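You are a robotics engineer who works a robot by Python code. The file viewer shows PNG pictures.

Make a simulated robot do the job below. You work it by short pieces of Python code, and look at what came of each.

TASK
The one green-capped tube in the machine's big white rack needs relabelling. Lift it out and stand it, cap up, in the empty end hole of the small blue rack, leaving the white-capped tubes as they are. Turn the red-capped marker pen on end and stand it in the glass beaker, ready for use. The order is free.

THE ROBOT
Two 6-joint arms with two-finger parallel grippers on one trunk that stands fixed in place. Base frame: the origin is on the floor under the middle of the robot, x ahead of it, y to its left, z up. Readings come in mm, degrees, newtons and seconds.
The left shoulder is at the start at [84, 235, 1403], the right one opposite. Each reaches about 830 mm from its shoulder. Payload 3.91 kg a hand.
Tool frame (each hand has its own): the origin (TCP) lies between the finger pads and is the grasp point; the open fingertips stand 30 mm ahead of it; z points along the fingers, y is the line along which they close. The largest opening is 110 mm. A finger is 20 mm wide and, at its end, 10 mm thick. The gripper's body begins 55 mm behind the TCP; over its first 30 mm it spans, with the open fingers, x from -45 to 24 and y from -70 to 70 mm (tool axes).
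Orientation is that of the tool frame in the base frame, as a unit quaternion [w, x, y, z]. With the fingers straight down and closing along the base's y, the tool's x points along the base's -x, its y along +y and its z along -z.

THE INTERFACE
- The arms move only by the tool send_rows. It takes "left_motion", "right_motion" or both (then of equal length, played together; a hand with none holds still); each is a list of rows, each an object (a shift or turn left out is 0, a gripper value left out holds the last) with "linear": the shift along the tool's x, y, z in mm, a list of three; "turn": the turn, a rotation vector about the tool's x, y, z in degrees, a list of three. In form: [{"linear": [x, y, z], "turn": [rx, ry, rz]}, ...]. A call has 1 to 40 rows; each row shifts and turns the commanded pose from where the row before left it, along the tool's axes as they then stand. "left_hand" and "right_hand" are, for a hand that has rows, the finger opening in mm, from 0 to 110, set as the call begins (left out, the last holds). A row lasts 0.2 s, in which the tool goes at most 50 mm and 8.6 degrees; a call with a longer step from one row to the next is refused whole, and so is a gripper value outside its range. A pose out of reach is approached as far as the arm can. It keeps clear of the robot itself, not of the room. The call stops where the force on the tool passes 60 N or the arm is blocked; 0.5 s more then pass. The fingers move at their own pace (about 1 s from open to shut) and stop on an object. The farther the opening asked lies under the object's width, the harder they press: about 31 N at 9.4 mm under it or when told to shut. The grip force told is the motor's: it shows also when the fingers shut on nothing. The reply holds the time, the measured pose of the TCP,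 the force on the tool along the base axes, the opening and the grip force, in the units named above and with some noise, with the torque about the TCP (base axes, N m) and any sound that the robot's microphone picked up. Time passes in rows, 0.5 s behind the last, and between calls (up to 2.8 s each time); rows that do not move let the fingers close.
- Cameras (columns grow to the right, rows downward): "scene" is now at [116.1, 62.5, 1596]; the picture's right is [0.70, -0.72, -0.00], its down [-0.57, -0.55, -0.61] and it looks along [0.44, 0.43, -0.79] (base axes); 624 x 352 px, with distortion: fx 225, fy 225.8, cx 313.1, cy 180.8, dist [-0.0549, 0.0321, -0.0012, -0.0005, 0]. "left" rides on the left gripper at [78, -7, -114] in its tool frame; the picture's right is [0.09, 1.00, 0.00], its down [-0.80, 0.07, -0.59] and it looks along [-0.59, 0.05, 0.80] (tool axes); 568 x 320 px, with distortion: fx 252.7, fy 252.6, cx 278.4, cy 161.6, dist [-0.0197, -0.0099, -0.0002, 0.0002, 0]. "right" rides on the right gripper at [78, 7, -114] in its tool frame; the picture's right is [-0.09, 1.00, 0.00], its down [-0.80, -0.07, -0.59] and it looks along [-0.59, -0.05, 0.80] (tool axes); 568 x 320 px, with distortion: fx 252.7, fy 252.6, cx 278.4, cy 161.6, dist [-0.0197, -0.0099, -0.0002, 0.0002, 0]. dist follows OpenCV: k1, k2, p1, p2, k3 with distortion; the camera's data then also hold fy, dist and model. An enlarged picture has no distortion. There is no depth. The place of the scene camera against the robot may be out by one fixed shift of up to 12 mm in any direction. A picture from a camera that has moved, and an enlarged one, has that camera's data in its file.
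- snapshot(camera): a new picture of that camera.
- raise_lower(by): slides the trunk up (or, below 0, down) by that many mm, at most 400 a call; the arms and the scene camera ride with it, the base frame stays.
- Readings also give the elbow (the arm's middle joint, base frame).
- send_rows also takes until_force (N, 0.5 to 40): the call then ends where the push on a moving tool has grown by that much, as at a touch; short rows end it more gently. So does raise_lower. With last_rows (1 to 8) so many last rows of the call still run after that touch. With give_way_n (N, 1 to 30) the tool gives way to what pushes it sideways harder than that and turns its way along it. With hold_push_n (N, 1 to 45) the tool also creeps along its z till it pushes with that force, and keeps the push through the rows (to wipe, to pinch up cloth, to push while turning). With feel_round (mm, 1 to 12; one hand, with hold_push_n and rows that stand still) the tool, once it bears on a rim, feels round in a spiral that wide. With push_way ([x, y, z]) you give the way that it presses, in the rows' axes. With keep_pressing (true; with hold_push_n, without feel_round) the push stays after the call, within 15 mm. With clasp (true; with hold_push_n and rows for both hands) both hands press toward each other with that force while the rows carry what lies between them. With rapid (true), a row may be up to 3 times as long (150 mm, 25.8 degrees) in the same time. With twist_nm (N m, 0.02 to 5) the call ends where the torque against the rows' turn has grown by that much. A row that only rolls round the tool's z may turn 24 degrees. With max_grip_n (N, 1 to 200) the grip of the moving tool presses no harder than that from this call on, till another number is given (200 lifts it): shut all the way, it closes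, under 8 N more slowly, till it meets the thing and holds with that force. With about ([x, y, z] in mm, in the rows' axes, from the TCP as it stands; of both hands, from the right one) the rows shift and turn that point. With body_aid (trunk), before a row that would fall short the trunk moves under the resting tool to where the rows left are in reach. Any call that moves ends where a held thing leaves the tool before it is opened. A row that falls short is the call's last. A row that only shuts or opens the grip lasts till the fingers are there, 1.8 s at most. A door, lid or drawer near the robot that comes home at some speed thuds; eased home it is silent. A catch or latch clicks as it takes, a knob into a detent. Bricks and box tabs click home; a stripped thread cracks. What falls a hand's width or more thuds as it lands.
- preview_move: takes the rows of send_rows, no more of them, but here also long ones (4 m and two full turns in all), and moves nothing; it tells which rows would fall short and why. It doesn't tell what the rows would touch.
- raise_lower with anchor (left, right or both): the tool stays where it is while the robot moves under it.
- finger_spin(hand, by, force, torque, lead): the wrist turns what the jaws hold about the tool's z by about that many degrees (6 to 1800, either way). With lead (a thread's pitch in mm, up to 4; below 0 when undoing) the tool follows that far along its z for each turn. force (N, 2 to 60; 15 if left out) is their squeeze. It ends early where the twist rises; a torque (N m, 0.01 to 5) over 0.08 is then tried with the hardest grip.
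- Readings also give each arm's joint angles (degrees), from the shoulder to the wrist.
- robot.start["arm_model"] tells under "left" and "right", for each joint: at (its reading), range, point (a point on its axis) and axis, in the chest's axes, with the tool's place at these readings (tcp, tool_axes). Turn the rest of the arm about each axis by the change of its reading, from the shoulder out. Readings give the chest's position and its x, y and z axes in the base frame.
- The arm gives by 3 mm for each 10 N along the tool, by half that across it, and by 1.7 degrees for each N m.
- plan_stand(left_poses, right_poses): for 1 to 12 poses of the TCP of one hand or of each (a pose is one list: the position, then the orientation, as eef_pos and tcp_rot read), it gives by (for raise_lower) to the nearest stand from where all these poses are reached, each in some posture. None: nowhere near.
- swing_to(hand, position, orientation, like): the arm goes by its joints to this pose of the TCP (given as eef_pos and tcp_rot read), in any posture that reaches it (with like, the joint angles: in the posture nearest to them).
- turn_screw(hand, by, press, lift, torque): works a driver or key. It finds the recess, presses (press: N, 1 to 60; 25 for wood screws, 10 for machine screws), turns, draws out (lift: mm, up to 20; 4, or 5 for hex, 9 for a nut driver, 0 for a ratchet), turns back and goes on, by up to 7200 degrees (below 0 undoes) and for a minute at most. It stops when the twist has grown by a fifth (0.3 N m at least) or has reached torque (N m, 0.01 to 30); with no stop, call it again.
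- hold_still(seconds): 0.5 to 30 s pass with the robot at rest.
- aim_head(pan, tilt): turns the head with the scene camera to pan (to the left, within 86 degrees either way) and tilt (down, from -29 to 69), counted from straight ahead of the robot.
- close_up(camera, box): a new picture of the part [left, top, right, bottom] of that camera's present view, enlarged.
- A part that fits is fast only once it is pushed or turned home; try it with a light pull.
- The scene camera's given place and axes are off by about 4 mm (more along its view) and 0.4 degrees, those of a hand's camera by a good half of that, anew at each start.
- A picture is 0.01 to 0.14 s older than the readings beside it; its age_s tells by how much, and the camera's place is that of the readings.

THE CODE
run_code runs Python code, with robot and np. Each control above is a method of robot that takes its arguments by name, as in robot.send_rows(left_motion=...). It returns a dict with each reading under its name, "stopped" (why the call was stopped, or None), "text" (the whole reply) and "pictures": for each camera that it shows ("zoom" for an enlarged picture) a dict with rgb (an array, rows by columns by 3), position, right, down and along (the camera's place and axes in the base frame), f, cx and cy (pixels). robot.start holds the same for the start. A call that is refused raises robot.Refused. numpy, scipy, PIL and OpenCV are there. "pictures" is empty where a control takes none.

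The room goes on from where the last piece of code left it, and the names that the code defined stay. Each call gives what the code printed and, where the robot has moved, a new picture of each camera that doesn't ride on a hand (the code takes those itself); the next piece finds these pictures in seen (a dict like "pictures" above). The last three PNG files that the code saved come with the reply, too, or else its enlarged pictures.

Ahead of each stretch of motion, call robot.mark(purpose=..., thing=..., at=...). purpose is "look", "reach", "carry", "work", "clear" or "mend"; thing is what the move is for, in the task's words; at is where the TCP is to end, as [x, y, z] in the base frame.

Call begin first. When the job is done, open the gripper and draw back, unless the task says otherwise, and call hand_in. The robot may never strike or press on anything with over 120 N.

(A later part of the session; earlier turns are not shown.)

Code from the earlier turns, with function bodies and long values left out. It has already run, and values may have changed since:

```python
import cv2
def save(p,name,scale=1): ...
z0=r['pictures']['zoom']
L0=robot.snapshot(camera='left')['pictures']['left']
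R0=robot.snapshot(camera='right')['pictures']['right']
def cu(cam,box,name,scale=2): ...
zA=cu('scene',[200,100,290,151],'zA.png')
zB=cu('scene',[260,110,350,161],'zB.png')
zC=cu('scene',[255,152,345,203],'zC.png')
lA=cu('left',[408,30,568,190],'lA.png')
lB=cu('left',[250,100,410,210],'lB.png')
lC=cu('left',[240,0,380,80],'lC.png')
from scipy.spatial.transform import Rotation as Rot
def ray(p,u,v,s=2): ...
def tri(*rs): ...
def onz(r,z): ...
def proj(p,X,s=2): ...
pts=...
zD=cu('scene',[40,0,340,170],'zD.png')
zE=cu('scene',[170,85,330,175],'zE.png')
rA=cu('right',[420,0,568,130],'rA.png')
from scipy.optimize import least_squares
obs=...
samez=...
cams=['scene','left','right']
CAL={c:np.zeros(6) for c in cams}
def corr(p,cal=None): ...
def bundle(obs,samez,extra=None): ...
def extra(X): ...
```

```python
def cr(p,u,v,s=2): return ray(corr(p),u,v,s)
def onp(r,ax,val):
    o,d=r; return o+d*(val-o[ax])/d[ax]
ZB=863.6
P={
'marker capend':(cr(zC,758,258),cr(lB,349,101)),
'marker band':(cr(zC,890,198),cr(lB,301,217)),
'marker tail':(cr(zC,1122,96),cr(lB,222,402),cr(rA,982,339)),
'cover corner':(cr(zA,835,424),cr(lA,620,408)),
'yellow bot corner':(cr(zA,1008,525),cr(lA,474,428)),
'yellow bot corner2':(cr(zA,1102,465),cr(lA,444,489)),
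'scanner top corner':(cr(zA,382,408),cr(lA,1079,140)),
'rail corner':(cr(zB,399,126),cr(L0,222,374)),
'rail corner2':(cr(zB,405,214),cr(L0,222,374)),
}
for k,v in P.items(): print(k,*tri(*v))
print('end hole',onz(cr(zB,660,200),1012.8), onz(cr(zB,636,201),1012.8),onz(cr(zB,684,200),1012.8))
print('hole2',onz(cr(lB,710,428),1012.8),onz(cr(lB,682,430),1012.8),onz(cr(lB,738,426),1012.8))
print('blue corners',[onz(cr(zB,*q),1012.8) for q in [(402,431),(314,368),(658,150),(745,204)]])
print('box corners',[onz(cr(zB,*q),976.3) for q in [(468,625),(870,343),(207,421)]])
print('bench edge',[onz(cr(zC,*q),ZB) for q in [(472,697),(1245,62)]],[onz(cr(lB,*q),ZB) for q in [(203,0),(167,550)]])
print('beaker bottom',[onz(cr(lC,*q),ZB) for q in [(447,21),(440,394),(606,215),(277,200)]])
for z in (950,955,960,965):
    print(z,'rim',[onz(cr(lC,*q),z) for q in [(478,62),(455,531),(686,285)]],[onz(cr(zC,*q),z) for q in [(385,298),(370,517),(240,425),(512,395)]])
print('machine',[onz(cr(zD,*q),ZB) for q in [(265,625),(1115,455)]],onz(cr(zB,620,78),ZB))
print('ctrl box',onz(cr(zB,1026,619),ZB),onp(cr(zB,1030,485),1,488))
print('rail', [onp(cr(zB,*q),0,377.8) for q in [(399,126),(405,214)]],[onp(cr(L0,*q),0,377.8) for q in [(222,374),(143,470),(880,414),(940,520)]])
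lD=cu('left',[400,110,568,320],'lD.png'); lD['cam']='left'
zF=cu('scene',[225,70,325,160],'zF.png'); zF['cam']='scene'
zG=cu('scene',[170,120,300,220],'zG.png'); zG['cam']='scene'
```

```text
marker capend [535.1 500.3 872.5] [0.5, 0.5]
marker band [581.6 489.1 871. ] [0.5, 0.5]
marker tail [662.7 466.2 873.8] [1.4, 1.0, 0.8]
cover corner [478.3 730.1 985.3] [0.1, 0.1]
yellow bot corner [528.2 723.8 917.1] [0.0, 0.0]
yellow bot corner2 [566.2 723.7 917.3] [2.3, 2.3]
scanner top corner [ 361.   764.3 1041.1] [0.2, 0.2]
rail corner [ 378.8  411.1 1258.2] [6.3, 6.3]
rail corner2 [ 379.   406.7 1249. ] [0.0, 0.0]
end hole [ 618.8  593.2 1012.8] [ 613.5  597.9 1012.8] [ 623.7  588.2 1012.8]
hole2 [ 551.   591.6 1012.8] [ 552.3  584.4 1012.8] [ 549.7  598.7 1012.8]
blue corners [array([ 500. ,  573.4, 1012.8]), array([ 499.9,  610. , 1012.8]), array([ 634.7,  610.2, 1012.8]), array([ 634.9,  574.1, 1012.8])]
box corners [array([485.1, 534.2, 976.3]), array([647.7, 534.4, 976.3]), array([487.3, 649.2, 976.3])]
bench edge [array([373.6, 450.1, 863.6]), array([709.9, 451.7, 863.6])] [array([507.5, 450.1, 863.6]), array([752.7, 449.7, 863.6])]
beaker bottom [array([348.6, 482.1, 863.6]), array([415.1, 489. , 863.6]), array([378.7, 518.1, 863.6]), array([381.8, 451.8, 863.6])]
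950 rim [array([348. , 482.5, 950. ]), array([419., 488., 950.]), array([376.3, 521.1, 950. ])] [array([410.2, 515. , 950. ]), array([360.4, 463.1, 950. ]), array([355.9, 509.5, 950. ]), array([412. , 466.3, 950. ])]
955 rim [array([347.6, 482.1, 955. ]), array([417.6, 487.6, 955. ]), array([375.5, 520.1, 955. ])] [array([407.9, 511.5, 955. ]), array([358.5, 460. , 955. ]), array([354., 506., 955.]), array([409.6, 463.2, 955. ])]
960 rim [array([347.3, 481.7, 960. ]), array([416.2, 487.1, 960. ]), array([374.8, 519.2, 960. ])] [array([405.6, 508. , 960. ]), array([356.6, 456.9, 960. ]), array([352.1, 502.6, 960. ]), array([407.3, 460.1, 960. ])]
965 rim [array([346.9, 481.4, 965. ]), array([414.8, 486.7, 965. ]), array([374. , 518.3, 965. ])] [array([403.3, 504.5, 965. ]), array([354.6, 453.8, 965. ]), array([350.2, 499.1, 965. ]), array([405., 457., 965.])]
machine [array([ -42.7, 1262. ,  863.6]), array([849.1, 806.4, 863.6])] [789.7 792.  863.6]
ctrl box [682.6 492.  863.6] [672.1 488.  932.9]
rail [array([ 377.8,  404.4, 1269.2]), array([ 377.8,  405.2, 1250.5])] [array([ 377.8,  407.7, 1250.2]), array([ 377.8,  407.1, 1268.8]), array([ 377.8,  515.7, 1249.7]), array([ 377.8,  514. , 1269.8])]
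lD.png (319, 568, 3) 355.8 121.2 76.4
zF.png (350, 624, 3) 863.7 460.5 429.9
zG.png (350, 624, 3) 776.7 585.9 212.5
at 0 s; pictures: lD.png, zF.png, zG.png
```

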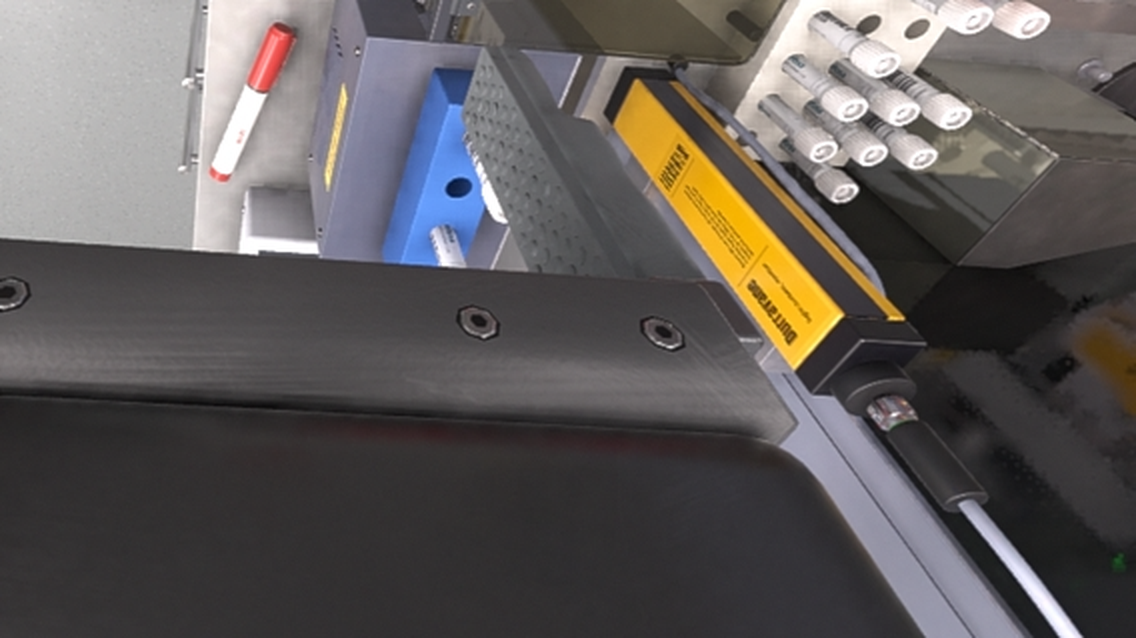

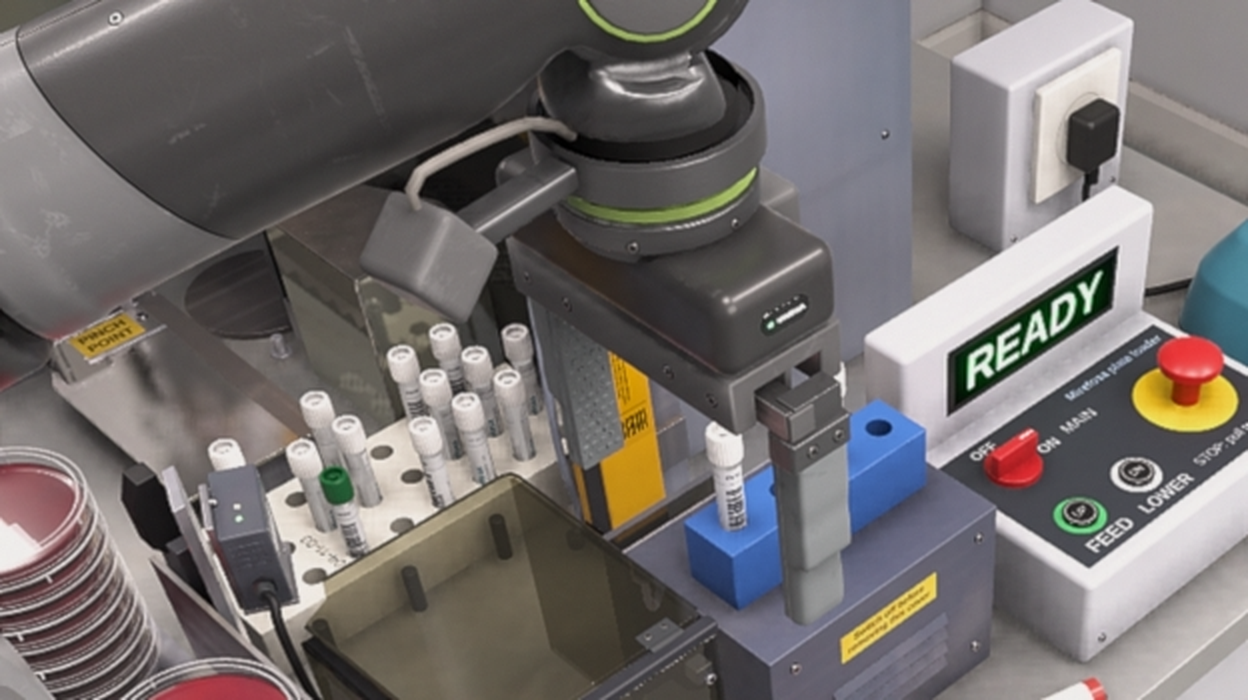

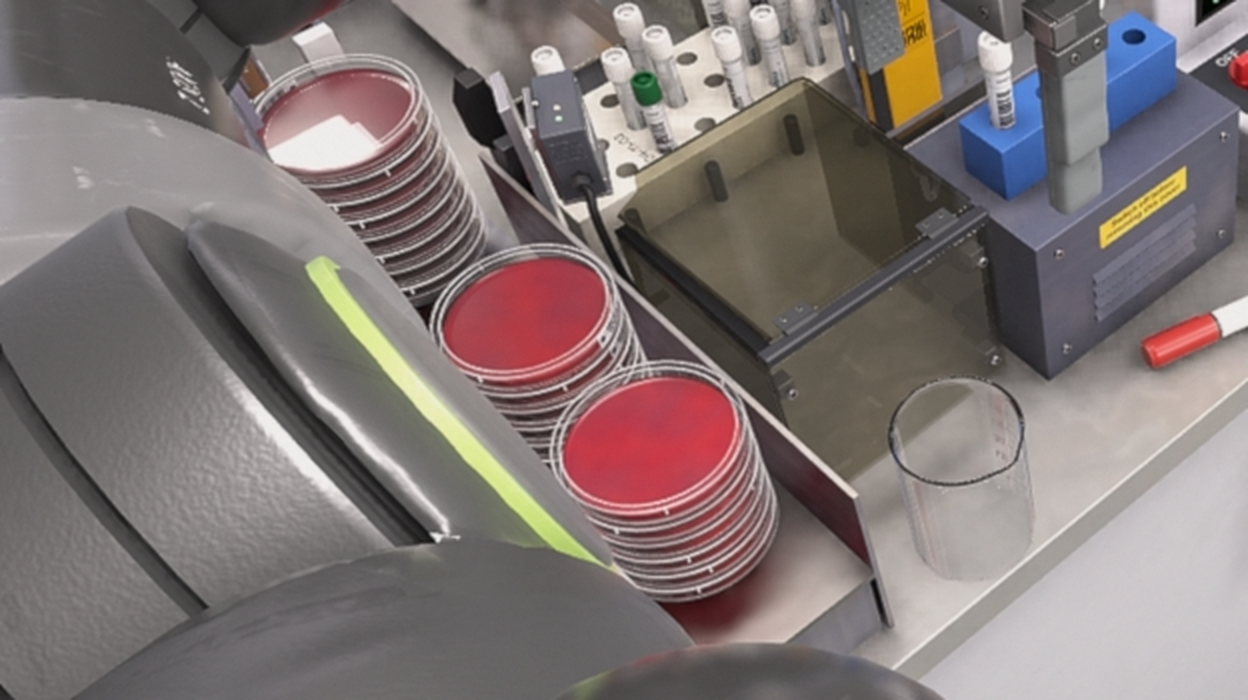

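```python
AM=robot.start['arm_model']
S=robot.start
CH_P=np.array(S['chest position']); CH_R=np.array(S['chest axes']).T
def fk(h,q,dz=0,full=False):
    m=AM[h]; R=np.eye(3); t=np.zeros(3); pts=[]
    for i in range(7):
        p=np.array(m['point'][i]); a=np.array(m['axis'][i])
        pts.append(R@p+t)
        if np.linalg.norm(a)<.5: continue
        Ri=Rot.from_rotvec(a/np.linalg.norm(a)*np.radians(q[i]-m['at'][i])).as_matrix()
        t=t+R@(p-Ri@p); R=R@Ri
    P=R@np.array(m['tcp'])+t; Rt=R@np.array(m['tool_axes']).T
    c=CH_P+[0,0,dz]
    if full: return CH_R@P+c,CH_R@Rt,[CH_R@p+c for p in pts]
    return CH_R@P+c,CH_R@Rt
print(fk('left',S['left_joint angles']))
idx=[0,1,3,4,5,6]
def ik(h,P,R,q0,dz=0):
    m=AM[h]; rg=np.array(m['range'])[idx]
    def f(x):
        q=np.zeros(7); q[idx]=x; p,r=fk(h,q,dz)
        return np.r_[p-P,np.degrees(Rot.from_matrix(r@R.T).as_rotvec())*4]
    x0=np.clip(np.array(q0,float)[idx],rg[:,0]+.01,rg[:,1]-.01)
    s=least_squares(f,x0,bounds=(rg[:,0],rg[:,1]),max_nfev=60)
    q=np.zeros(7); q[idx]=s.x
    return q,float(np.linalg.norm(s.fun))
def quat(R):
    x,y,z,w=Rot.from_matrix(R).as_quat(); return [w,x,y,z]
def mat(q): return Rot.from_quat([q[1],q[2],q[3],q[0]]).as_matrix()
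def rz(a): return Rot.from_euler('z',a,degrees=True).as_matrix()
def rx(a): return Rot.from_euler('x',a,degrees=True).as_matrix()
def ry(a): return Rot.from_euler('y',a,degrees=True).as_matrix()
RD=np.diag([-1.,1,-1])
cap=np.array([425,831,948.])
for yaw,j7 in ((90,37),(-90,-143)):
  for th in (0,10,15,20,25,30):
    R=rx(th)@rz(yaw)@RD; P=cap-18*R[:,2]
    for dz in (0,-80,-150,-220):
        q,e=ik('left',P,R,[40,60,0,30,60,-80,j7],dz)
        if e<3: print(yaw,th,dz,q,round(e,1),'elbow',fk('left',q,dz,True)[2][3],'wrist',fk('left',q,dz,True)[2][5])
    print(yaw,th,robot.plan_stand(left_poses=[list(P)+quat(R)])['text'])
print('mirror',onz(cr(zD,520,258),957))
```

```text
(array([ 397.4,  459.5, 1195.7]), array([[-1.,  0.,  0.],
       [ 0.,  1.,  0.],
       [-0.,  0., -1.]]))
90 0 by: None
90 10 by: None
90 15 -150 [ 49.   65.1   0.    7.   32.  -70.3  35.9] 3.0 elbow [ 274.2  529.3 1199. ] wrist [ 423.  774. 1149.]
90 15 -220 [ 46.6  69.5   0.   20.5  34.2 -83.   39.4] 0.0 elbow [ 252.4  543.4 1139.9] wrist [ 425.   777.1 1148.9]
90 15 by: None
90 20 -150 [ 35.6  65.4   0.   26.8  36.  -74.8  45.9] 0.0 elbow [ 235.3  540.3 1161. ] wrist [ 425.   759.8 1143.5]
90 20 -220 [ 36.3  70.4   0.   34.5  37.8 -84.1  47.1] 0.0 elbow [ 223.1  552.5 1116.5] wrist [ 425.   759.8 1143.5]
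90 20 by: None
90 25 -80 [ 34.   59.5   0.   20.9  30.3 -62.4  48.5] 0.0 elbow [ 245.1  523.6 1199.3] wrist [ 425.   743.1 1136.5]
90 25 -150 [ 28.8  65.5   0.   37.   35.1 -74.8  52.8] 0.0 elbow [ 212.6  544.9 1145.2] wrist [ 425.   743.1 1136.5]
90 25 -220 [ 30.1  70.8   0.   43.1  37.7 -83.2  53. ] 0.0 elbow [ 203.9  557.1 1105. ] wrist [ 425.   743.1 1136.5]
90 25 by: None
90 30 -80 [ 27.4  59.1   0.   31.6  27.3 -63.4  56.2] 0.0 elbow [ 221.1  526.5 1180.5] wrist [ 425.   727.  1128.1]
90 30 -150 [ 24.3  65.3   0.   43.9  32.1 -74.1  58.4] 0.0 elbow [ 197.1  546.7 1134.7] wrist [ 425.   727.  1128.1]
90 30 -220 [ 25.6  71.    0.   49.6  35.7 -82.   58.1] 0.0 elbow [ 189.4  559.7 1096.9] wrist [ 425.   727.  1128.1]
90 30 by: -200.0
-90 0 by: None
-90 10 by: None
-90 15 -220 [  46.7   69.5    0.    20.4   34.1  -83.  -140.7] 0.0 elbow [ 252.6  543.4 1140.1] wrist [ 425.   777.3 1148.9]
-90 15 by: None
-90 20 -150 [  35.6   65.4    0.    26.7   36.   -74.8 -134.1] 0.0 elbow [ 235.4  540.3 1161.1] wrist [ 425.   760.  1143.5]
-90 20 -220 [  36.4   70.4    0.    34.4   37.8  -84.1 -132.9] 0.0 elbow [ 223.2  552.4 1116.6] wrist [ 425.   760.  1143.5]
-90 20 by: None
-90 25 -80 [  34.    59.5    0.    20.8   30.3  -62.4 -131.5] 0.0 elbow [ 245.3  523.6 1199.5] wrist [ 425.   743.2 1136.6]
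-90 25 -150 [  28.9   65.5    0.    36.9   35.1  -74.8 -127.3] 0.0 elbow [ 212.7  544.9 1145.3] wrist [ 425.   743.2 1136.6]
-90 25 -220 [  30.2   70.8    0.    43.    37.6  -83.2 -127. ] 0.0 elbow [ 204.   557.1 1105. ] wrist [ 425.   743.2 1136.6]
-90 25 by: None
-90 30 -80 [  27.4   59.1    0.    31.5   27.3  -63.4 -123.8] 0.0 elbow [ 221.2  526.6 1180.6] wrist [ 425.   727.1 1128.2]
-90 30 -150 [  24.4   65.3    0.    43.9   32.1  -74.1 -121.7] 0.0 elbow [ 197.2  546.7 1134.8] wrist [ 425.   727.1 1128.2]
-90 30 -220 [  25.6   71.     0.    49.6   35.7  -82.  -121.9] 0.0 elbow [ 189.4  559.7 1096.9] wrist [ 425.   727.1 1128.2]
-90 30 by: -200.0
mirror [ 480.8 1688.2  957. ]
at 0 s; pictures: scene
```

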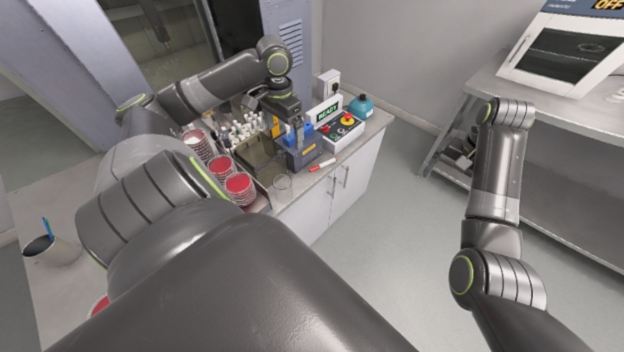

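```python
lE=cu('left',[470,0,568,100],'lE.png'); lE['cam']='left'
zH=cu('scene',[200,118,270,162],'zH.png'); zH['cam']='scene'
```

```text
lE.png (319, 568, 3) 713.5 -328.0 495.9
zH.png (350, 624, 3) 1768.0 932.0 497.6
at 0 s; pictures: lE.png, zH.png
```

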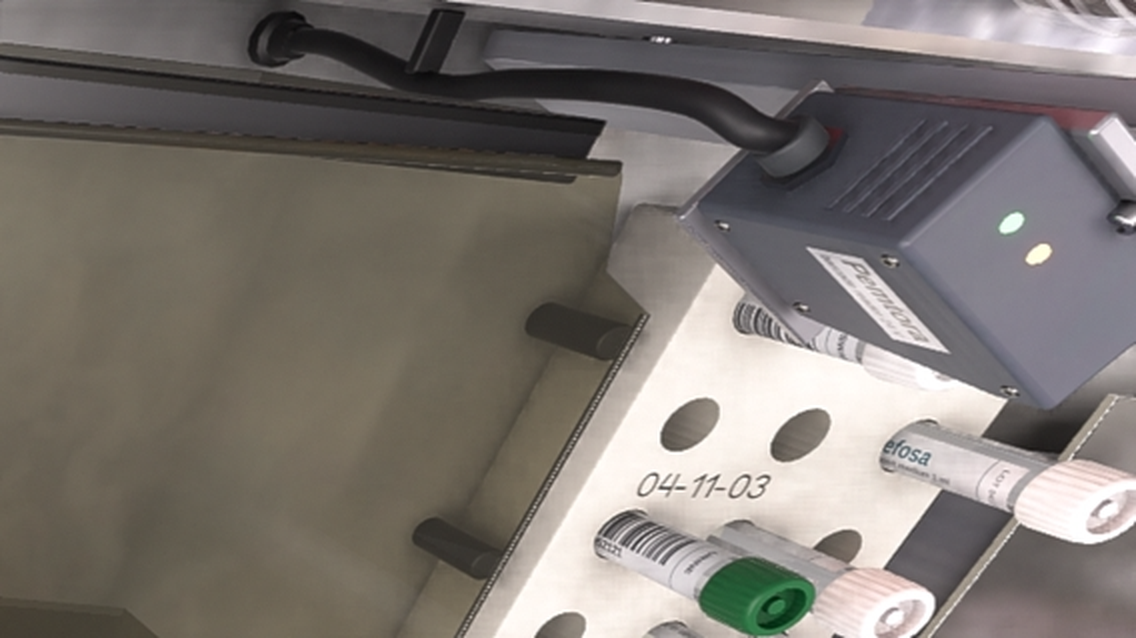

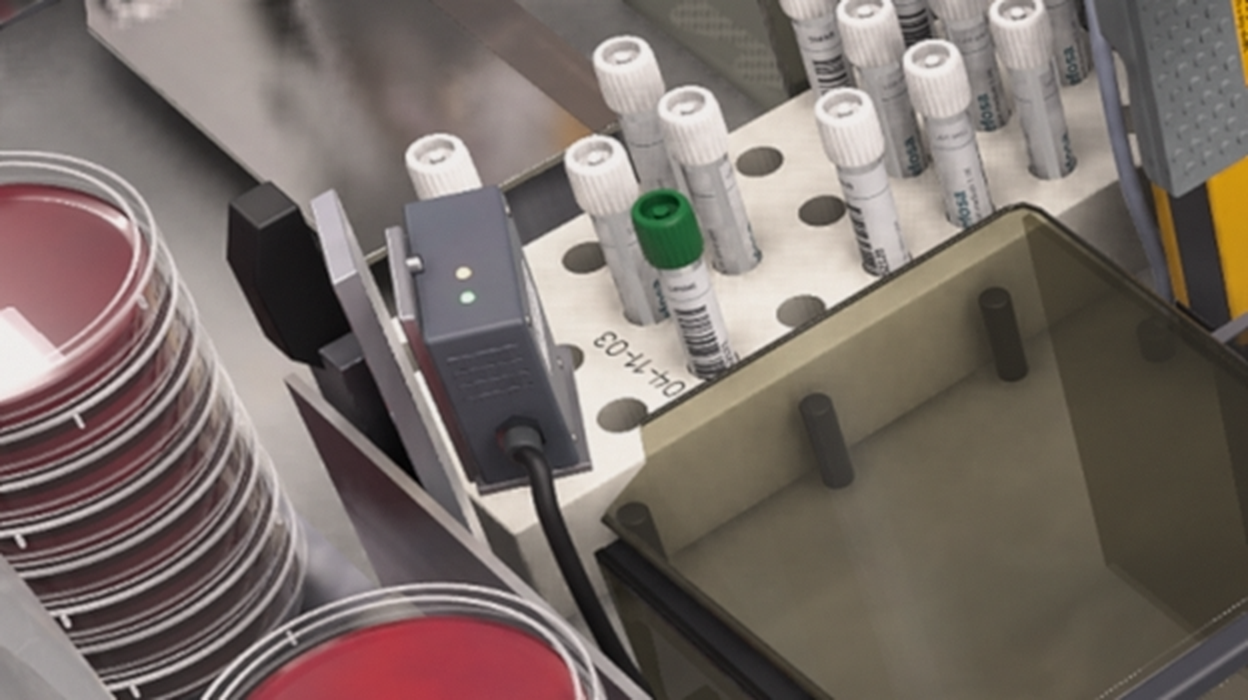

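```python
lF=cu('left',[140,95,240,151],'lF.png'); lF['cam']='left'
lG=cu('left',[325,110,425,166],'lG.png'); lG['cam']='left'
lH=cu('left',[235,108,335,178],'lH.png'); lH['cam']='left'
P0=np.array(S['left_eef_pos']);R0m=mat(S['left_tcp_rot'])
for sx in (10,-10):
    for sy,p in ((-55.1,lF),(55.1,lG)):
        Xw=P0+R0m@[sx,sy,30]; print(sx,sy,proj(p,Xw),proj(corr(p),Xw))
```

```text
lF.png (319, 568, 3) 1417.6 783.4 377.7
lG.png (319, 568, 3) 1417.6 -261.6 292.9
lH.png (319, 568, 3) 1149.6 253.9 244.4
10 -55.1 [560.9 141. ] [558.4 167. ]
10 55.1 [490.7 135.3] [426.6 152.8]
-10 -55.1 [603.4 464.3] [600.5 478.3]
-10 55.1 [390.1 436.2] [333.4 443.4]
at 0 s; pictures: lF.png, lG.png, lH.png
```

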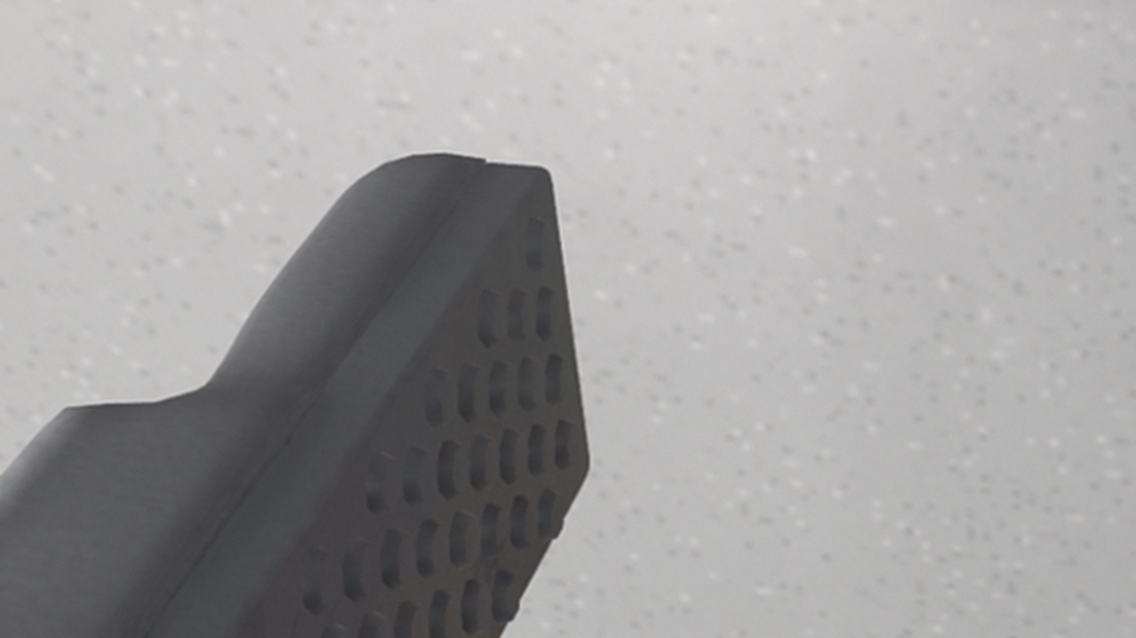

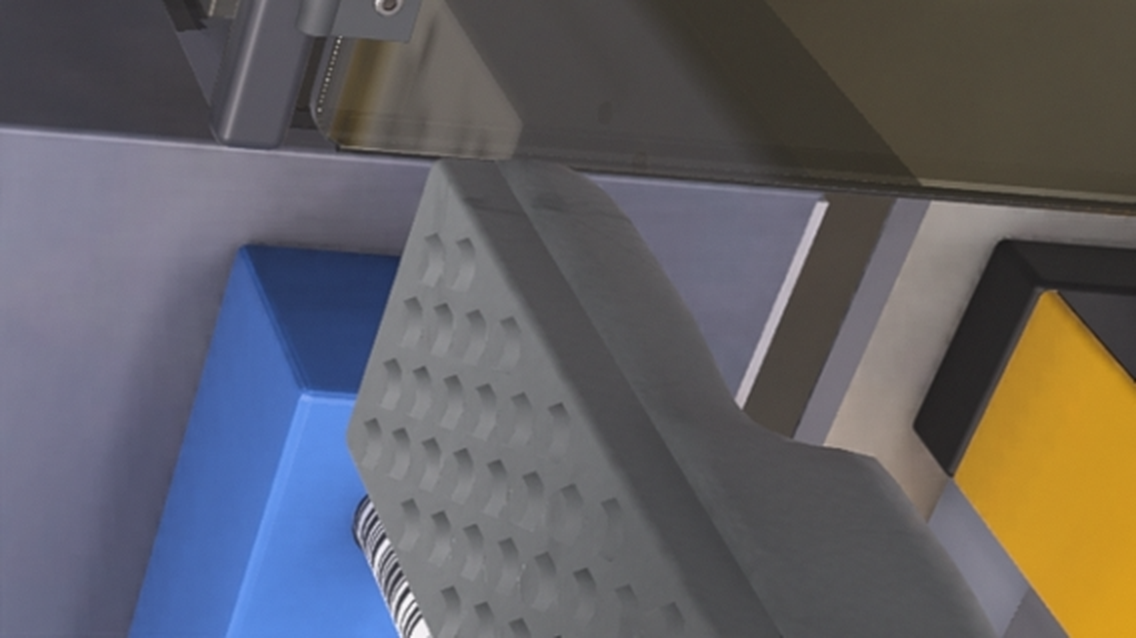

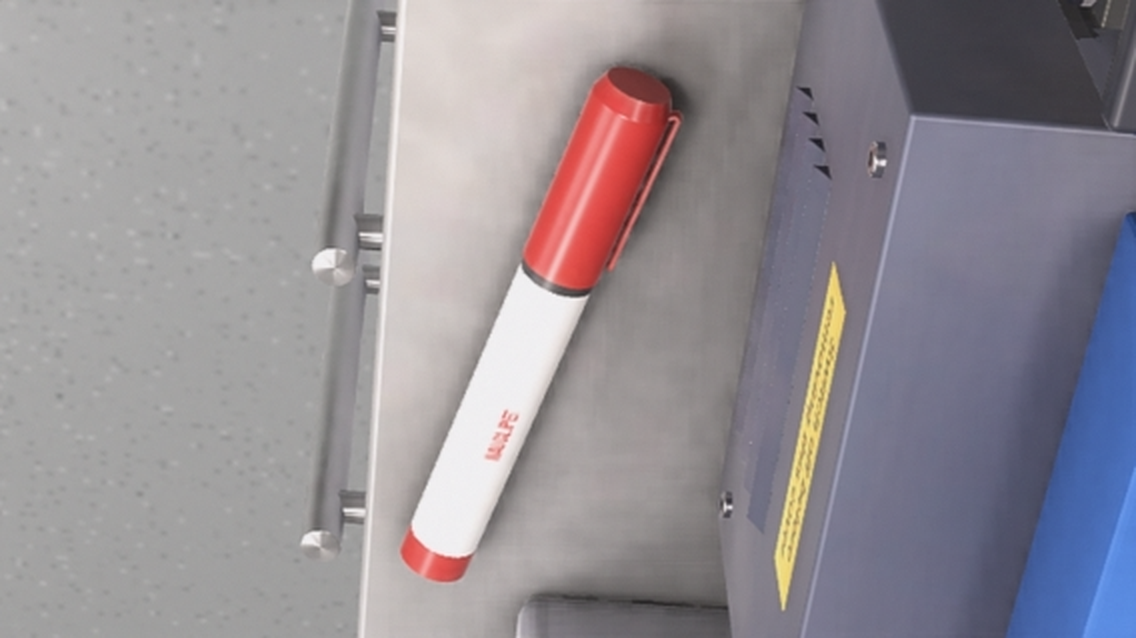

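```python
from scipy.spatial.transform import Slerp
from scipy.interpolate import CubicSpline
zm=ZB+8.5
print('cap w',np.linalg.norm(onz(cr(lH,549,185),zm)-onz(cr(lH,624,216),zm)),'barrel',np.linalg.norm(onz(cr(lH,462,402),zm)-onz(cr(lH,527,430),zm)))
print('ends',onz(cr(lH,636,84),zm),onz(cr(lH,434,558),zm),'clip',onz(cr(lH,682,117),zm),onz(cr(lH,614,270),zm))
def Rh(beta,al=0):
    z=np.array([np.cos(np.radians(beta))*np.cos(np.radians(al)),np.sin(np.radians(beta))*np.cos(np.radians(al)),-np.sin(np.radians(al))])
    y=np.cross(z,[0,0,1.]); y/=np.linalg.norm(y); return np.array([np.cross(y,z),y,z]).T
Rg=rz(-4)@rx(4)@RD
Pg=np.array([555,476,ZB+3])-30*Rg[:,2]
qg,e=ik('left',Pg,Rg,S['left_joint angles']); print('grasp',Pg,qg,e)
for beta in (30,45,60,75,90,105):
    Rb=Rh(beta); Pb=np.array([382,485,980.])-24*Rb[:,2]
    for dz in (0,-100):
      for up in (0,110):
        sl=Slerp([0,1],Rot.from_matrix([Rg,Rb])); q=qg.copy(); em=0
        for t in np.linspace(0,1,10):
            q,e=ik('left',(Pg+[0,0,120])*(1-t)+(Pb+[0,0,110])*t,sl(t).as_matrix(),q,dz); em=max(em,e)
        q,e=ik('left',Pb+[0,0,up],Rb,q,dz)
        pts=fk('left',q,dz,True)[2]
        print(beta,dz,up,q,round(e,1),round(em,1),pts[3],pts[5],round(np.degrees(Rot.from_matrix(Rb@Rg.T).magnitude())))
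```

```text
cap w 18.049638894904373 barrel 16.903758967712967
ends [534.8 500.5 872.1] [664.3 466.9 872.1] clip [541.5 511.1 872.1] [580.1 501.  872.1]
grasp [554.9 473.9 896.5] [ 30.8  28.5   0.   45.3  22.9 -78.9 -16.3] 4.2861266610690263e-13
30 0 0 [ -26.7   19.8    0.    94.9 -107.3  -32.2  -47.3] 0.0 0.0 [ -65.3  347.3 1102.2] [196.7 378.  980.1] 153
30 0 110 [-31.8  29.4   0.  118.  -71.4 -36.1 -79.5] 0.0 0.0 [ -89.2  397.3 1139. ] [ 196.7  378.  1090.1] 153
30 -100 0 [-31.5  28.2   0.  116.1 -74.3 -35.1 -77.2] 0.0 27.2 [ -88.5  391.2 1034.9] [196.7 378.  980.1] 153
30 -100 110 [-33.5  46.7   0.  135.1 -49.6 -53.2 -90.8] 0.0 27.2 [ -75.   480.5 1102. ] [ 196.7  378.  1090.1] 153
45 0 0 [-22.5  12.7   0.   95.5 -94.9 -43.2 -65.6] 0.0 0.0 [ -40.8  307.8 1080.6] [230.7 333.7 980.1] 143
45 0 110 [-25.7  18.7   0.  118.6 -69.7 -47.8 -93.1] 0.0 0.0 [ -59.8  341.3 1097.6] [ 230.7  333.7 1090.1] 143
45 -100 0 [-25.6  17.9   0.  116.7 -71.8 -46.8 -90.9] 0.0 37.9 [-59.5 336.9 996. ] [230.7 333.7 980.1] 143
45 -100 110 [ -23.5   30.     0.   136.   -50.8  -63.2 -109.5] 0.0 37.9 [ -42.1  405.9 1020.3] [ 230.7  333.7 1090.1] 143
60 0 0 [-16.3   7.4   0.   92.9 -90.6 -57.2 -74.6] 0.0 0.0 [  -2.4  278.8 1064.2] [275.  299.7 980.1] 133
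60 0 110 [-18.3  10.6   0.  115.9 -74.7 -60.6 -98.9] 0.0 0.0 [ -15.   297.4 1070.3] [ 275.   299.7 1090.1] 133
60 -100 0 [-18.4  10.2   0.  114.1 -76.1 -59.9 -96.8] 0.0 53.3 [-15.4 294.8 970. ] [275.  299.7 980.1] 133
60 -100 110 [ -14.1   17.5    0.   132.8  -61.   -72.3 -118.6] 0.0 53.3 [ 11.3 339.5 974.5] [ 275.   299.7 1090.1] 133
75 0 0 [ -8.7   4.8   0.   87.4 -88.4 -72.9 -78.5] 0.0 9.1 [  46.1  264.8 1054.8] [326.6 278.3 980.1] 124
75 0 110 [  -9.9    6.6    0.   110.3  -80.4  -75.1 -100.9] 0.0 9.1 [  37.9  275.4 1056.7] [ 326.6  278.3 1090.1] 124
75 -100 0 [-10.1   6.3   0.  108.4 -81.2 -74.7 -98.9] 0.0 67.3 [ 36.9 273.8 956.6] [326.6 278.3 980.1] 124
75 -100 110 [  -5.1   10.9    0.   126.4  -72.8  -82.5 -121.1] 0.0 67.3 [ 68.6 302.3 958.5] [ 326.6  278.3 1090.1] 124
90 0 0 [ -0.    4.7   0.   79.2 -85.3 -89.1 -79.3] 0.0 27.3 [ 100.9  264.9 1053.7] [382.  271.  980.1] 115
90 0 110 [  -1.2    6.2    0.   102.2  -83.8  -91.  -101. ] 0.0 27.3 [  93.6  274.1 1054.2] [ 382.   271.  1090.1] 115
90 -100 0 [ -1.3   6.    0.  100.4 -84.  -90.7 -99.1] 0.0 81.9 [ 92.5 272.8 954.1] [382.  271.  980.1] 115
90 -100 110 [   3.5    9.7    0.   117.6  -81.8  -95.3 -120.7] 0.0 81.9 [123.5 294.7 959.4] [ 382.   271.  1090.1] 115
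105 0 0 [   9.2    6.6    0.    68.4  -79.8 -104.4  -77. ] 0.0 47.0 [ 158.7  274.5 1062.4] [437.4 278.3 980.1] 108
105 0 110 [   7.5    8.5    0.    92.3  -84.2 -106.9  -99.9] 0.0 47.0 [ 148.2  286.4 1061.9] [ 437.4  278.3 1090.1] 108
105 -100 0 [   7.3    8.3    0.    90.5  -83.9 -106.7  -97.9] 0.0 100.5 [147.4 284.9 961.5] [437.4 278.3 980.1] 108
105 -100 110 [  11.5   12.     0.   107.3  -87.1 -109.3 -119.8] 0.0 100.5 [173.6 305.8 971.1] [ 437.4  278.3 1090.1] 108
at 0 s; pictures: none, as the robot has not moved
```

```python
ST={'r':S}
def pose(): r=ST['r']; return np.array(r['left_eef_pos'],float),mat(r['left_tcp_rot'])
def to_rows(poses):
    rows=[]
    for (p0,r0),(p1,r1) in zip(poses[:-1],poses[1:]):
        rows.append({'linear':(r0.T@(p1-p0)).tolist(),'turn':np.degrees(Rot.from_matrix(r0.T@r1).as_rotvec()).tolist()})
    return rows
def ease(n,ramp=0.3):
    t=(np.arange(n)+.5)/n; v=np.minimum(1,np.minimum(t,1-t)/ramp); return np.r_[0,np.cumsum(v)/v.sum()]
def retime(dense,vmax=35,wmax=7,ramp=.3):
    P=np.array([p for p,_ in dense]); Rr=Rot.from_matrix([r for _,r in dense])
    c=np.maximum(np.linalg.norm(np.diff(P,axis=0),axis=1)/vmax,np.degrees((Rr[:-1].inv()*Rr[1:]).magnitude())/wmax)+1e-9
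    s=np.r_[0,np.cumsum(c)]; n=max(2,int(np.ceil(s[-1]/(1-ramp))))
    u=np.clip(ease(n,ramp)*s[-1],0,s[-1]); sl=Slerp(s,Rr)
    return [(np.array([np.interp(x,s,P[:,k]) for k in range(3)]),sl(x).as_matrix()) for x in u]
def bez(ctrl,t):
    c=[np.array(x,float) for x in ctrl]
    while len(c)>1: c=[a*(1-t)+b*t for a,b in zip(c[:-1],c[1:])]
    return c[0]
def curve(ctrl,Ra,Rb,t0=0,t1=1,n=80):
    sl=Slerp([0,1],Rot.from_matrix([Ra,Rb]))
    return [(bez(ctrl,t),sl(np.clip((t-t0)/(t1-t0),0,1)).as_matrix()) for t in np.linspace(0,1,n)]
def show(r):
    print('stopped',r['stopped'],'t',r['time']); 
    for k in ('left_eef_pos','left_tcp_rot','left_ft_force','left_torque','left_grip_width','left_gripper_force','left_joint angles','left_elbow','chest position'): print(' ',k,np.asarray(r[k]).tolist())
    print([l for l in r['text'].split('\n') if not l.startswith(('left_','right_','time','chest','trunk','head'))])
def send(rows,**kw):
    r=robot.send_rows(left_motion=rows,**kw); ST['r']=r; show(r); return r
def snap(name,cam='left'):
    p=robot.snapshot(camera=cam)['pictures'][cam]; p['cam']=cam; save(p,name,2); return p
def cuat(cam,X,half,name,ref=None):
    ref=ref or robot.snapshot(camera=cam)['pictures'][cam]; ref['cam']=cam
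    u,v=proj(corr(ref),X,1); H,W=ref['rgb'].shape[:2]
    b=[max(0,u-half),max(0,v-half*.5625),min(W,u+half),min(H,v+half*.5625)]
    p=cu(cam,[int(round(x)) for x in b],name); p['cam']=cam; return p
p0,r0=pose()
Ppre=np.array([555,472,1025.])
path=retime(curve([p0,[540,470,1130],Ppre],r0,Rg))
rows=to_rows(path); print(len(rows),robot.preview_move(left_motion=rows)['text'])
robot.mark(purpose='reach',thing='red-capped marker pen',at=Pg.tolist())
r=send(rows,left_hand=68)
L1=snap('L1.png')
l1A=cuat('left',[580,520,900],110,'l1A.png',L1)
z1A=cuat('scene',[570,530,980],60,'z1A.png')
```

```text
10 left hand would fall short: row 4 (row 4: joint 5 at its end (1 is at the shoulder); short by 23.0 mm and 1.0 degrees; another posture of the arm reaches the last pose; with body_aid the robot looks for a place from which the rows are in reach)
stopped None t 2.0
  left_eef_pos [460.7, 467.7, 1157.0]
  left_tcp_rot [0.008, 0.008, 1.0, 0.004]
  left_ft_force [0.6, -0.4, 0.1]
  left_torque [0.0, 0.03, 0.01]
  left_grip_width 68.2
  left_gripper_force 0.1
  left_joint angles [19.9, 56.7, 0.0, 102.4, 60.8, -114.6, 15.3]
  left_elbow [194.7, 521.0, 1231.5]
  chest position [6.4, 4.7, 1402.3]
['left hand out of reach, approached as far as the arm can: row 4 (row 4: joint 5 at its end (1 is at the shoulder); short by 12.0 mm and 1.0 degrees)', "left joints allow a turn about the tool's z of: [180.0, -150.0]"]
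l1A.png (319, 568, 3) 643.9 222.8 259.0
z1A.png (350, 624, 3) 1154.1 327.8 364.3
at 2 s; pictures: scene, L1.png, l1A.png, z1A.png
```

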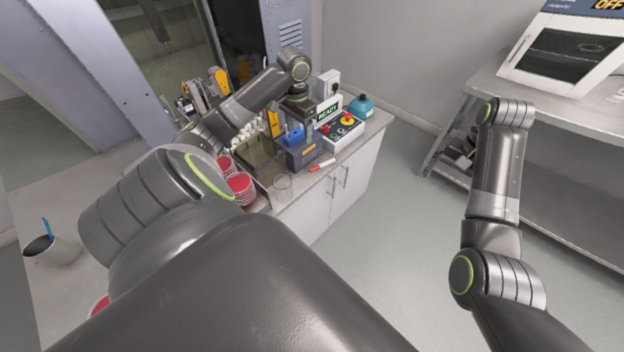

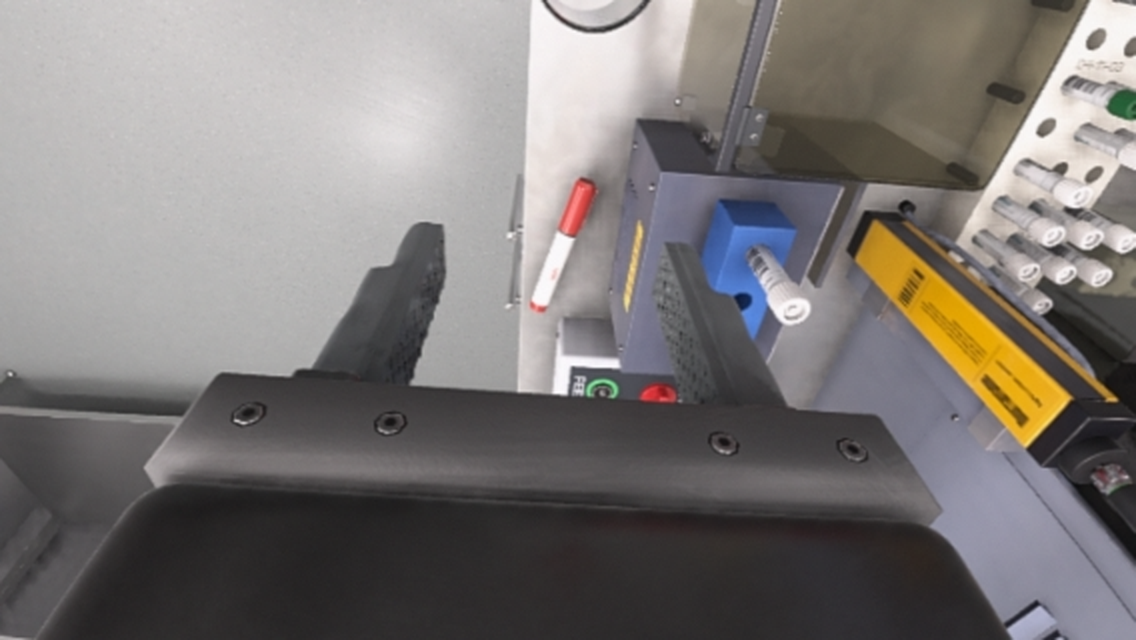

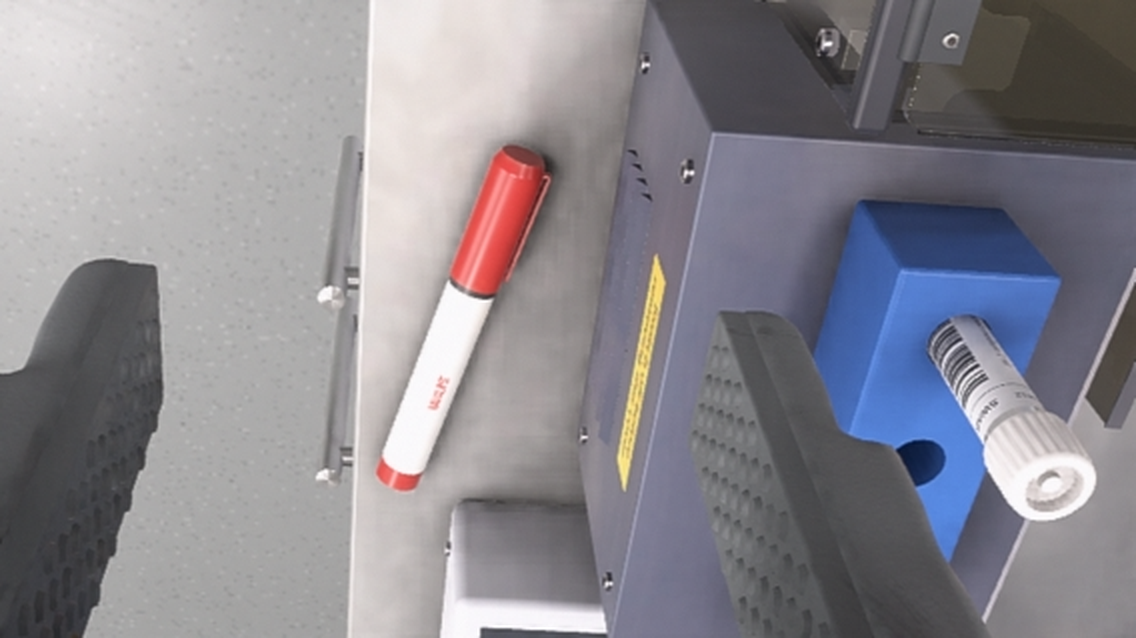

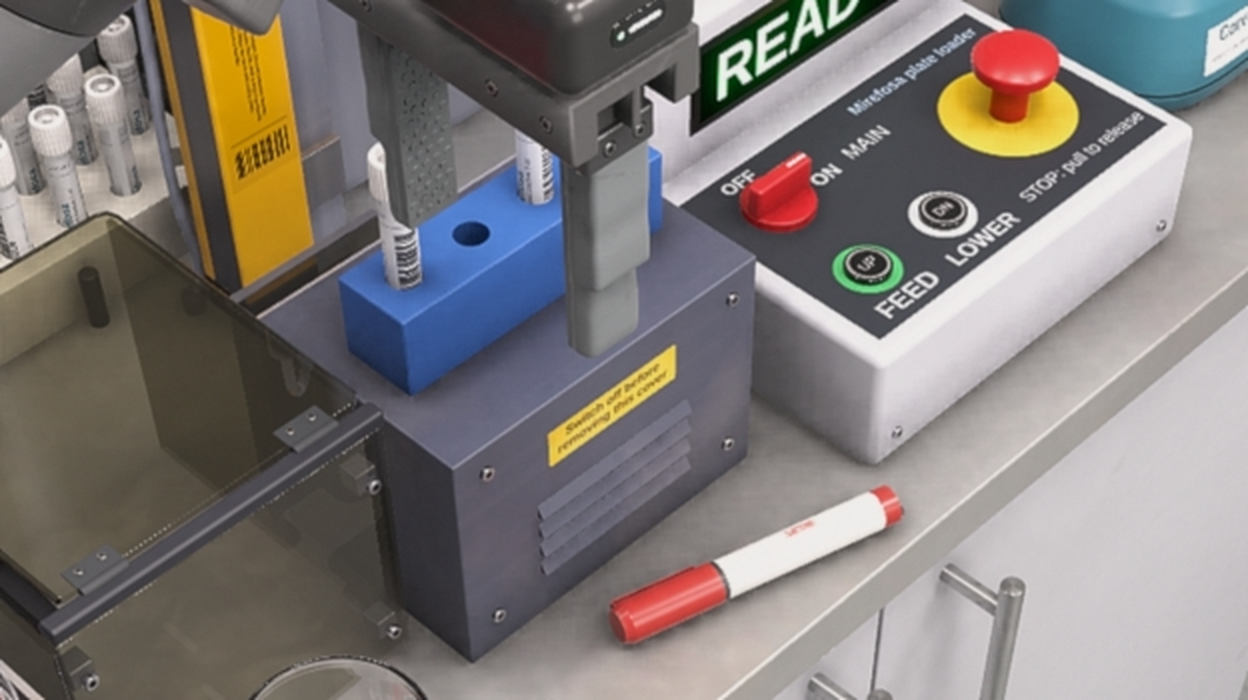

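```python
z1B=cu('scene',[150,55,290,150],'z1B.png'); z1B['cam']='scene'
l1B=cu('left',[470,10,568,165],'l1B.png'); l1B['cam']='left'
def check(path,dz=None,verbose=True):
    r=ST['r']; q=np.array(r['left_joint angles'],float)
    if dz is None: dz=r['chest position'][2]-CH_P[2]
    out=[]
    for p,R in path:
        q,e=ik('left',p-np.array([4,2,-2.]),R,q,dz); out.append(q)
        if verbose: print(p,q,round(e,1),'elb',fk('left',q,dz,True)[2][3])
    return np.array(out)
p0,r0=pose()
dense=curve([p0,[545,470,1100],Ppre],r0,Rg)
dense=[(p,ry(-7*np.sin(np.pi*t**0.7))@R) for (p,R),t in zip(dense,np.linspace(0,1,len(dense)))]
path=retime(dense); check(path)
rows=to_rows(path); pv=robot.preview_move(left_motion=rows); print(pv)
```

```text
z1B.png (350, 624, 3) 811.5 653.9 461.0
l1B.png (319, 568, 3) 481.0 -36.0 312.1
[ 460.7  467.7 1157. ] [  19.9   56.7    0.   102.2   61.2 -114.7   15.3] 0.0 elb [ 193.6  522.9 1233.1]
[ 465.   467.8 1154.1] [  19.4   56.6    0.   102.4   60.4 -112.7   14.9] 0.0 elb [ 191.7  522.7 1231.6]
[ 484.7  468.4 1139.2] [  19.7   53.7    0.   100.2   55.4 -109.1   11.9] 0.0 elb [ 196.9  512.3 1218.4]
[ 510.1  469.3 1115.4] [  21.5   48.7    0.    94.9   48.2 -106.7    6.8] 0.0 elb [ 211.9  491.8 1199.3]
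[ 531.5  470.2 1088.1] [  24.1   43.7    0.    87.9   41.3 -105.3    1.2] 0.0 elb [ 230.6  468.8 1184.4]
[ 547.   471.1 1057.1] [  26.8   39.2    0.    79.6   34.8 -104.    -4.2] 0.0 elb [ 249.6  446.  1174.7]
[ 553.7  471.8 1033.2] [  28.5   36.4    0.    73.3   30.7 -102.7   -7.6] 0.0 elb [ 261.5  431.3 1170.3]
[ 555.  472. 1025.] [  29.    35.6    0.    71.3   29.5 -102.1   -8.7] 0.0 elb [ 264.8  426.9 1169.1]
{'stopped': None, 'text': 'every row is in reach', 'every row is in reach': '', 'pictures': {}}
at 2 s; pictures: scene, z1B.png, l1B.png
```

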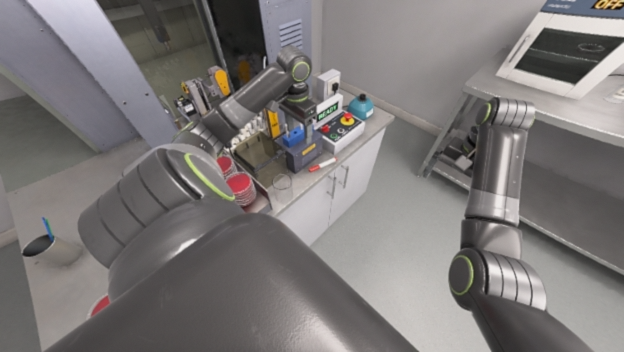

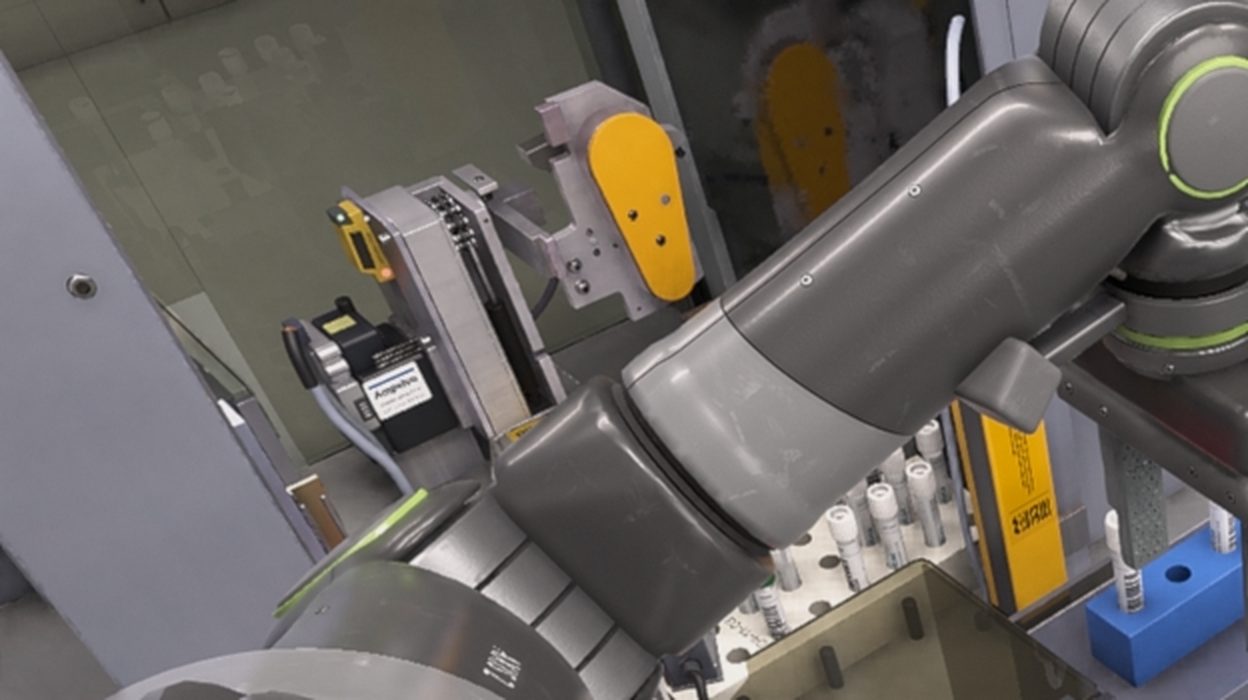

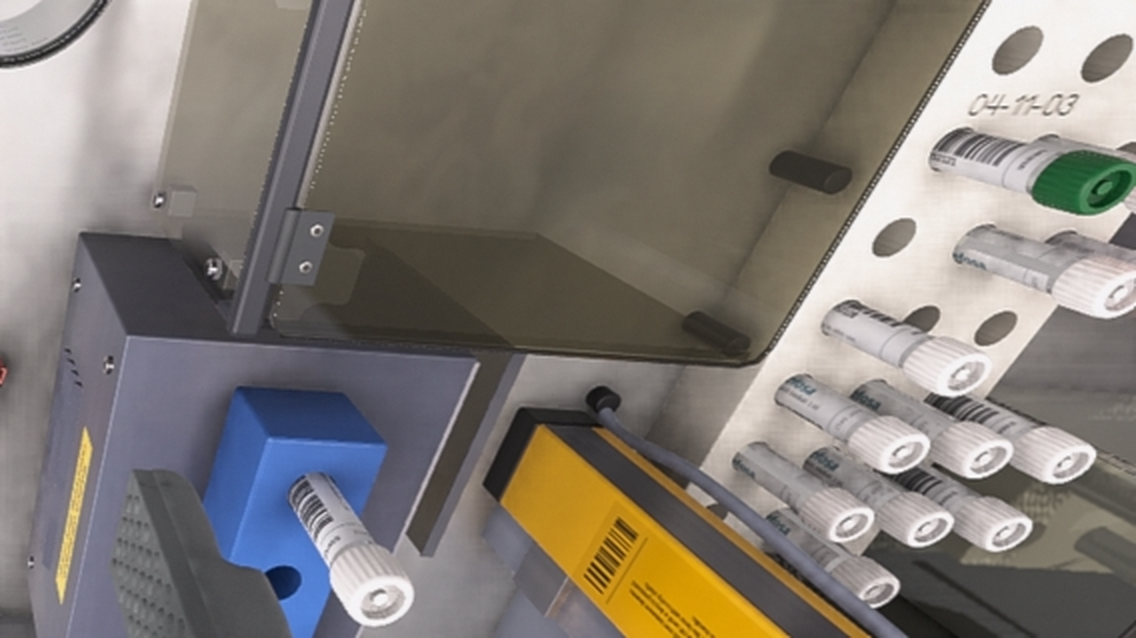

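```python
def go(path,**kw):
    rows=to_rows(path); pv=robot.preview_move(left_motion=rows)['text']
    if not pv.startswith('every row is in reach'): print('NOT SENT',pv); return None
    return send(rows,**kw)
robot.mark(purpose='reach',thing='red-capped marker pen',at=Pg.tolist())
r=go(path)
L2=snap('L2.png')
l2A=cuat('left',[590,520,900],130,'l2A.png',L2)
z2A=cuat('scene',[570,510,950],60,'z2A.png')
```

```text
stopped None t 4.0
  left_eef_pos [557.0, 470.1, 1024.9]
  left_tcp_rot [-0.003, 0.037, 0.999, 0.037]
  left_ft_force [0.0, -0.3, -0.7]
  left_torque [-0.01, 0.04, 0.02]
  left_grip_width 68.2
  left_gripper_force 0.0
  left_joint angles [29.3, 35.4, 0.0, 71.3, 28.7, -102.6, -8.8]
  left_elbow [266.8, 425.1, 1169.8]
  chest position [5.0, 4.1, 1403.2]
["left joints allow a turn about the tool's z of: [160.0, -180.0]"]
l2A.png (319, 568, 3) 539.1 205.6 270.7
z2A.png (350, 624, 3) 1155.4 307.0 323.4
at 4 s; pictures: scene, L2.png, l2A.png, z2A.png
```

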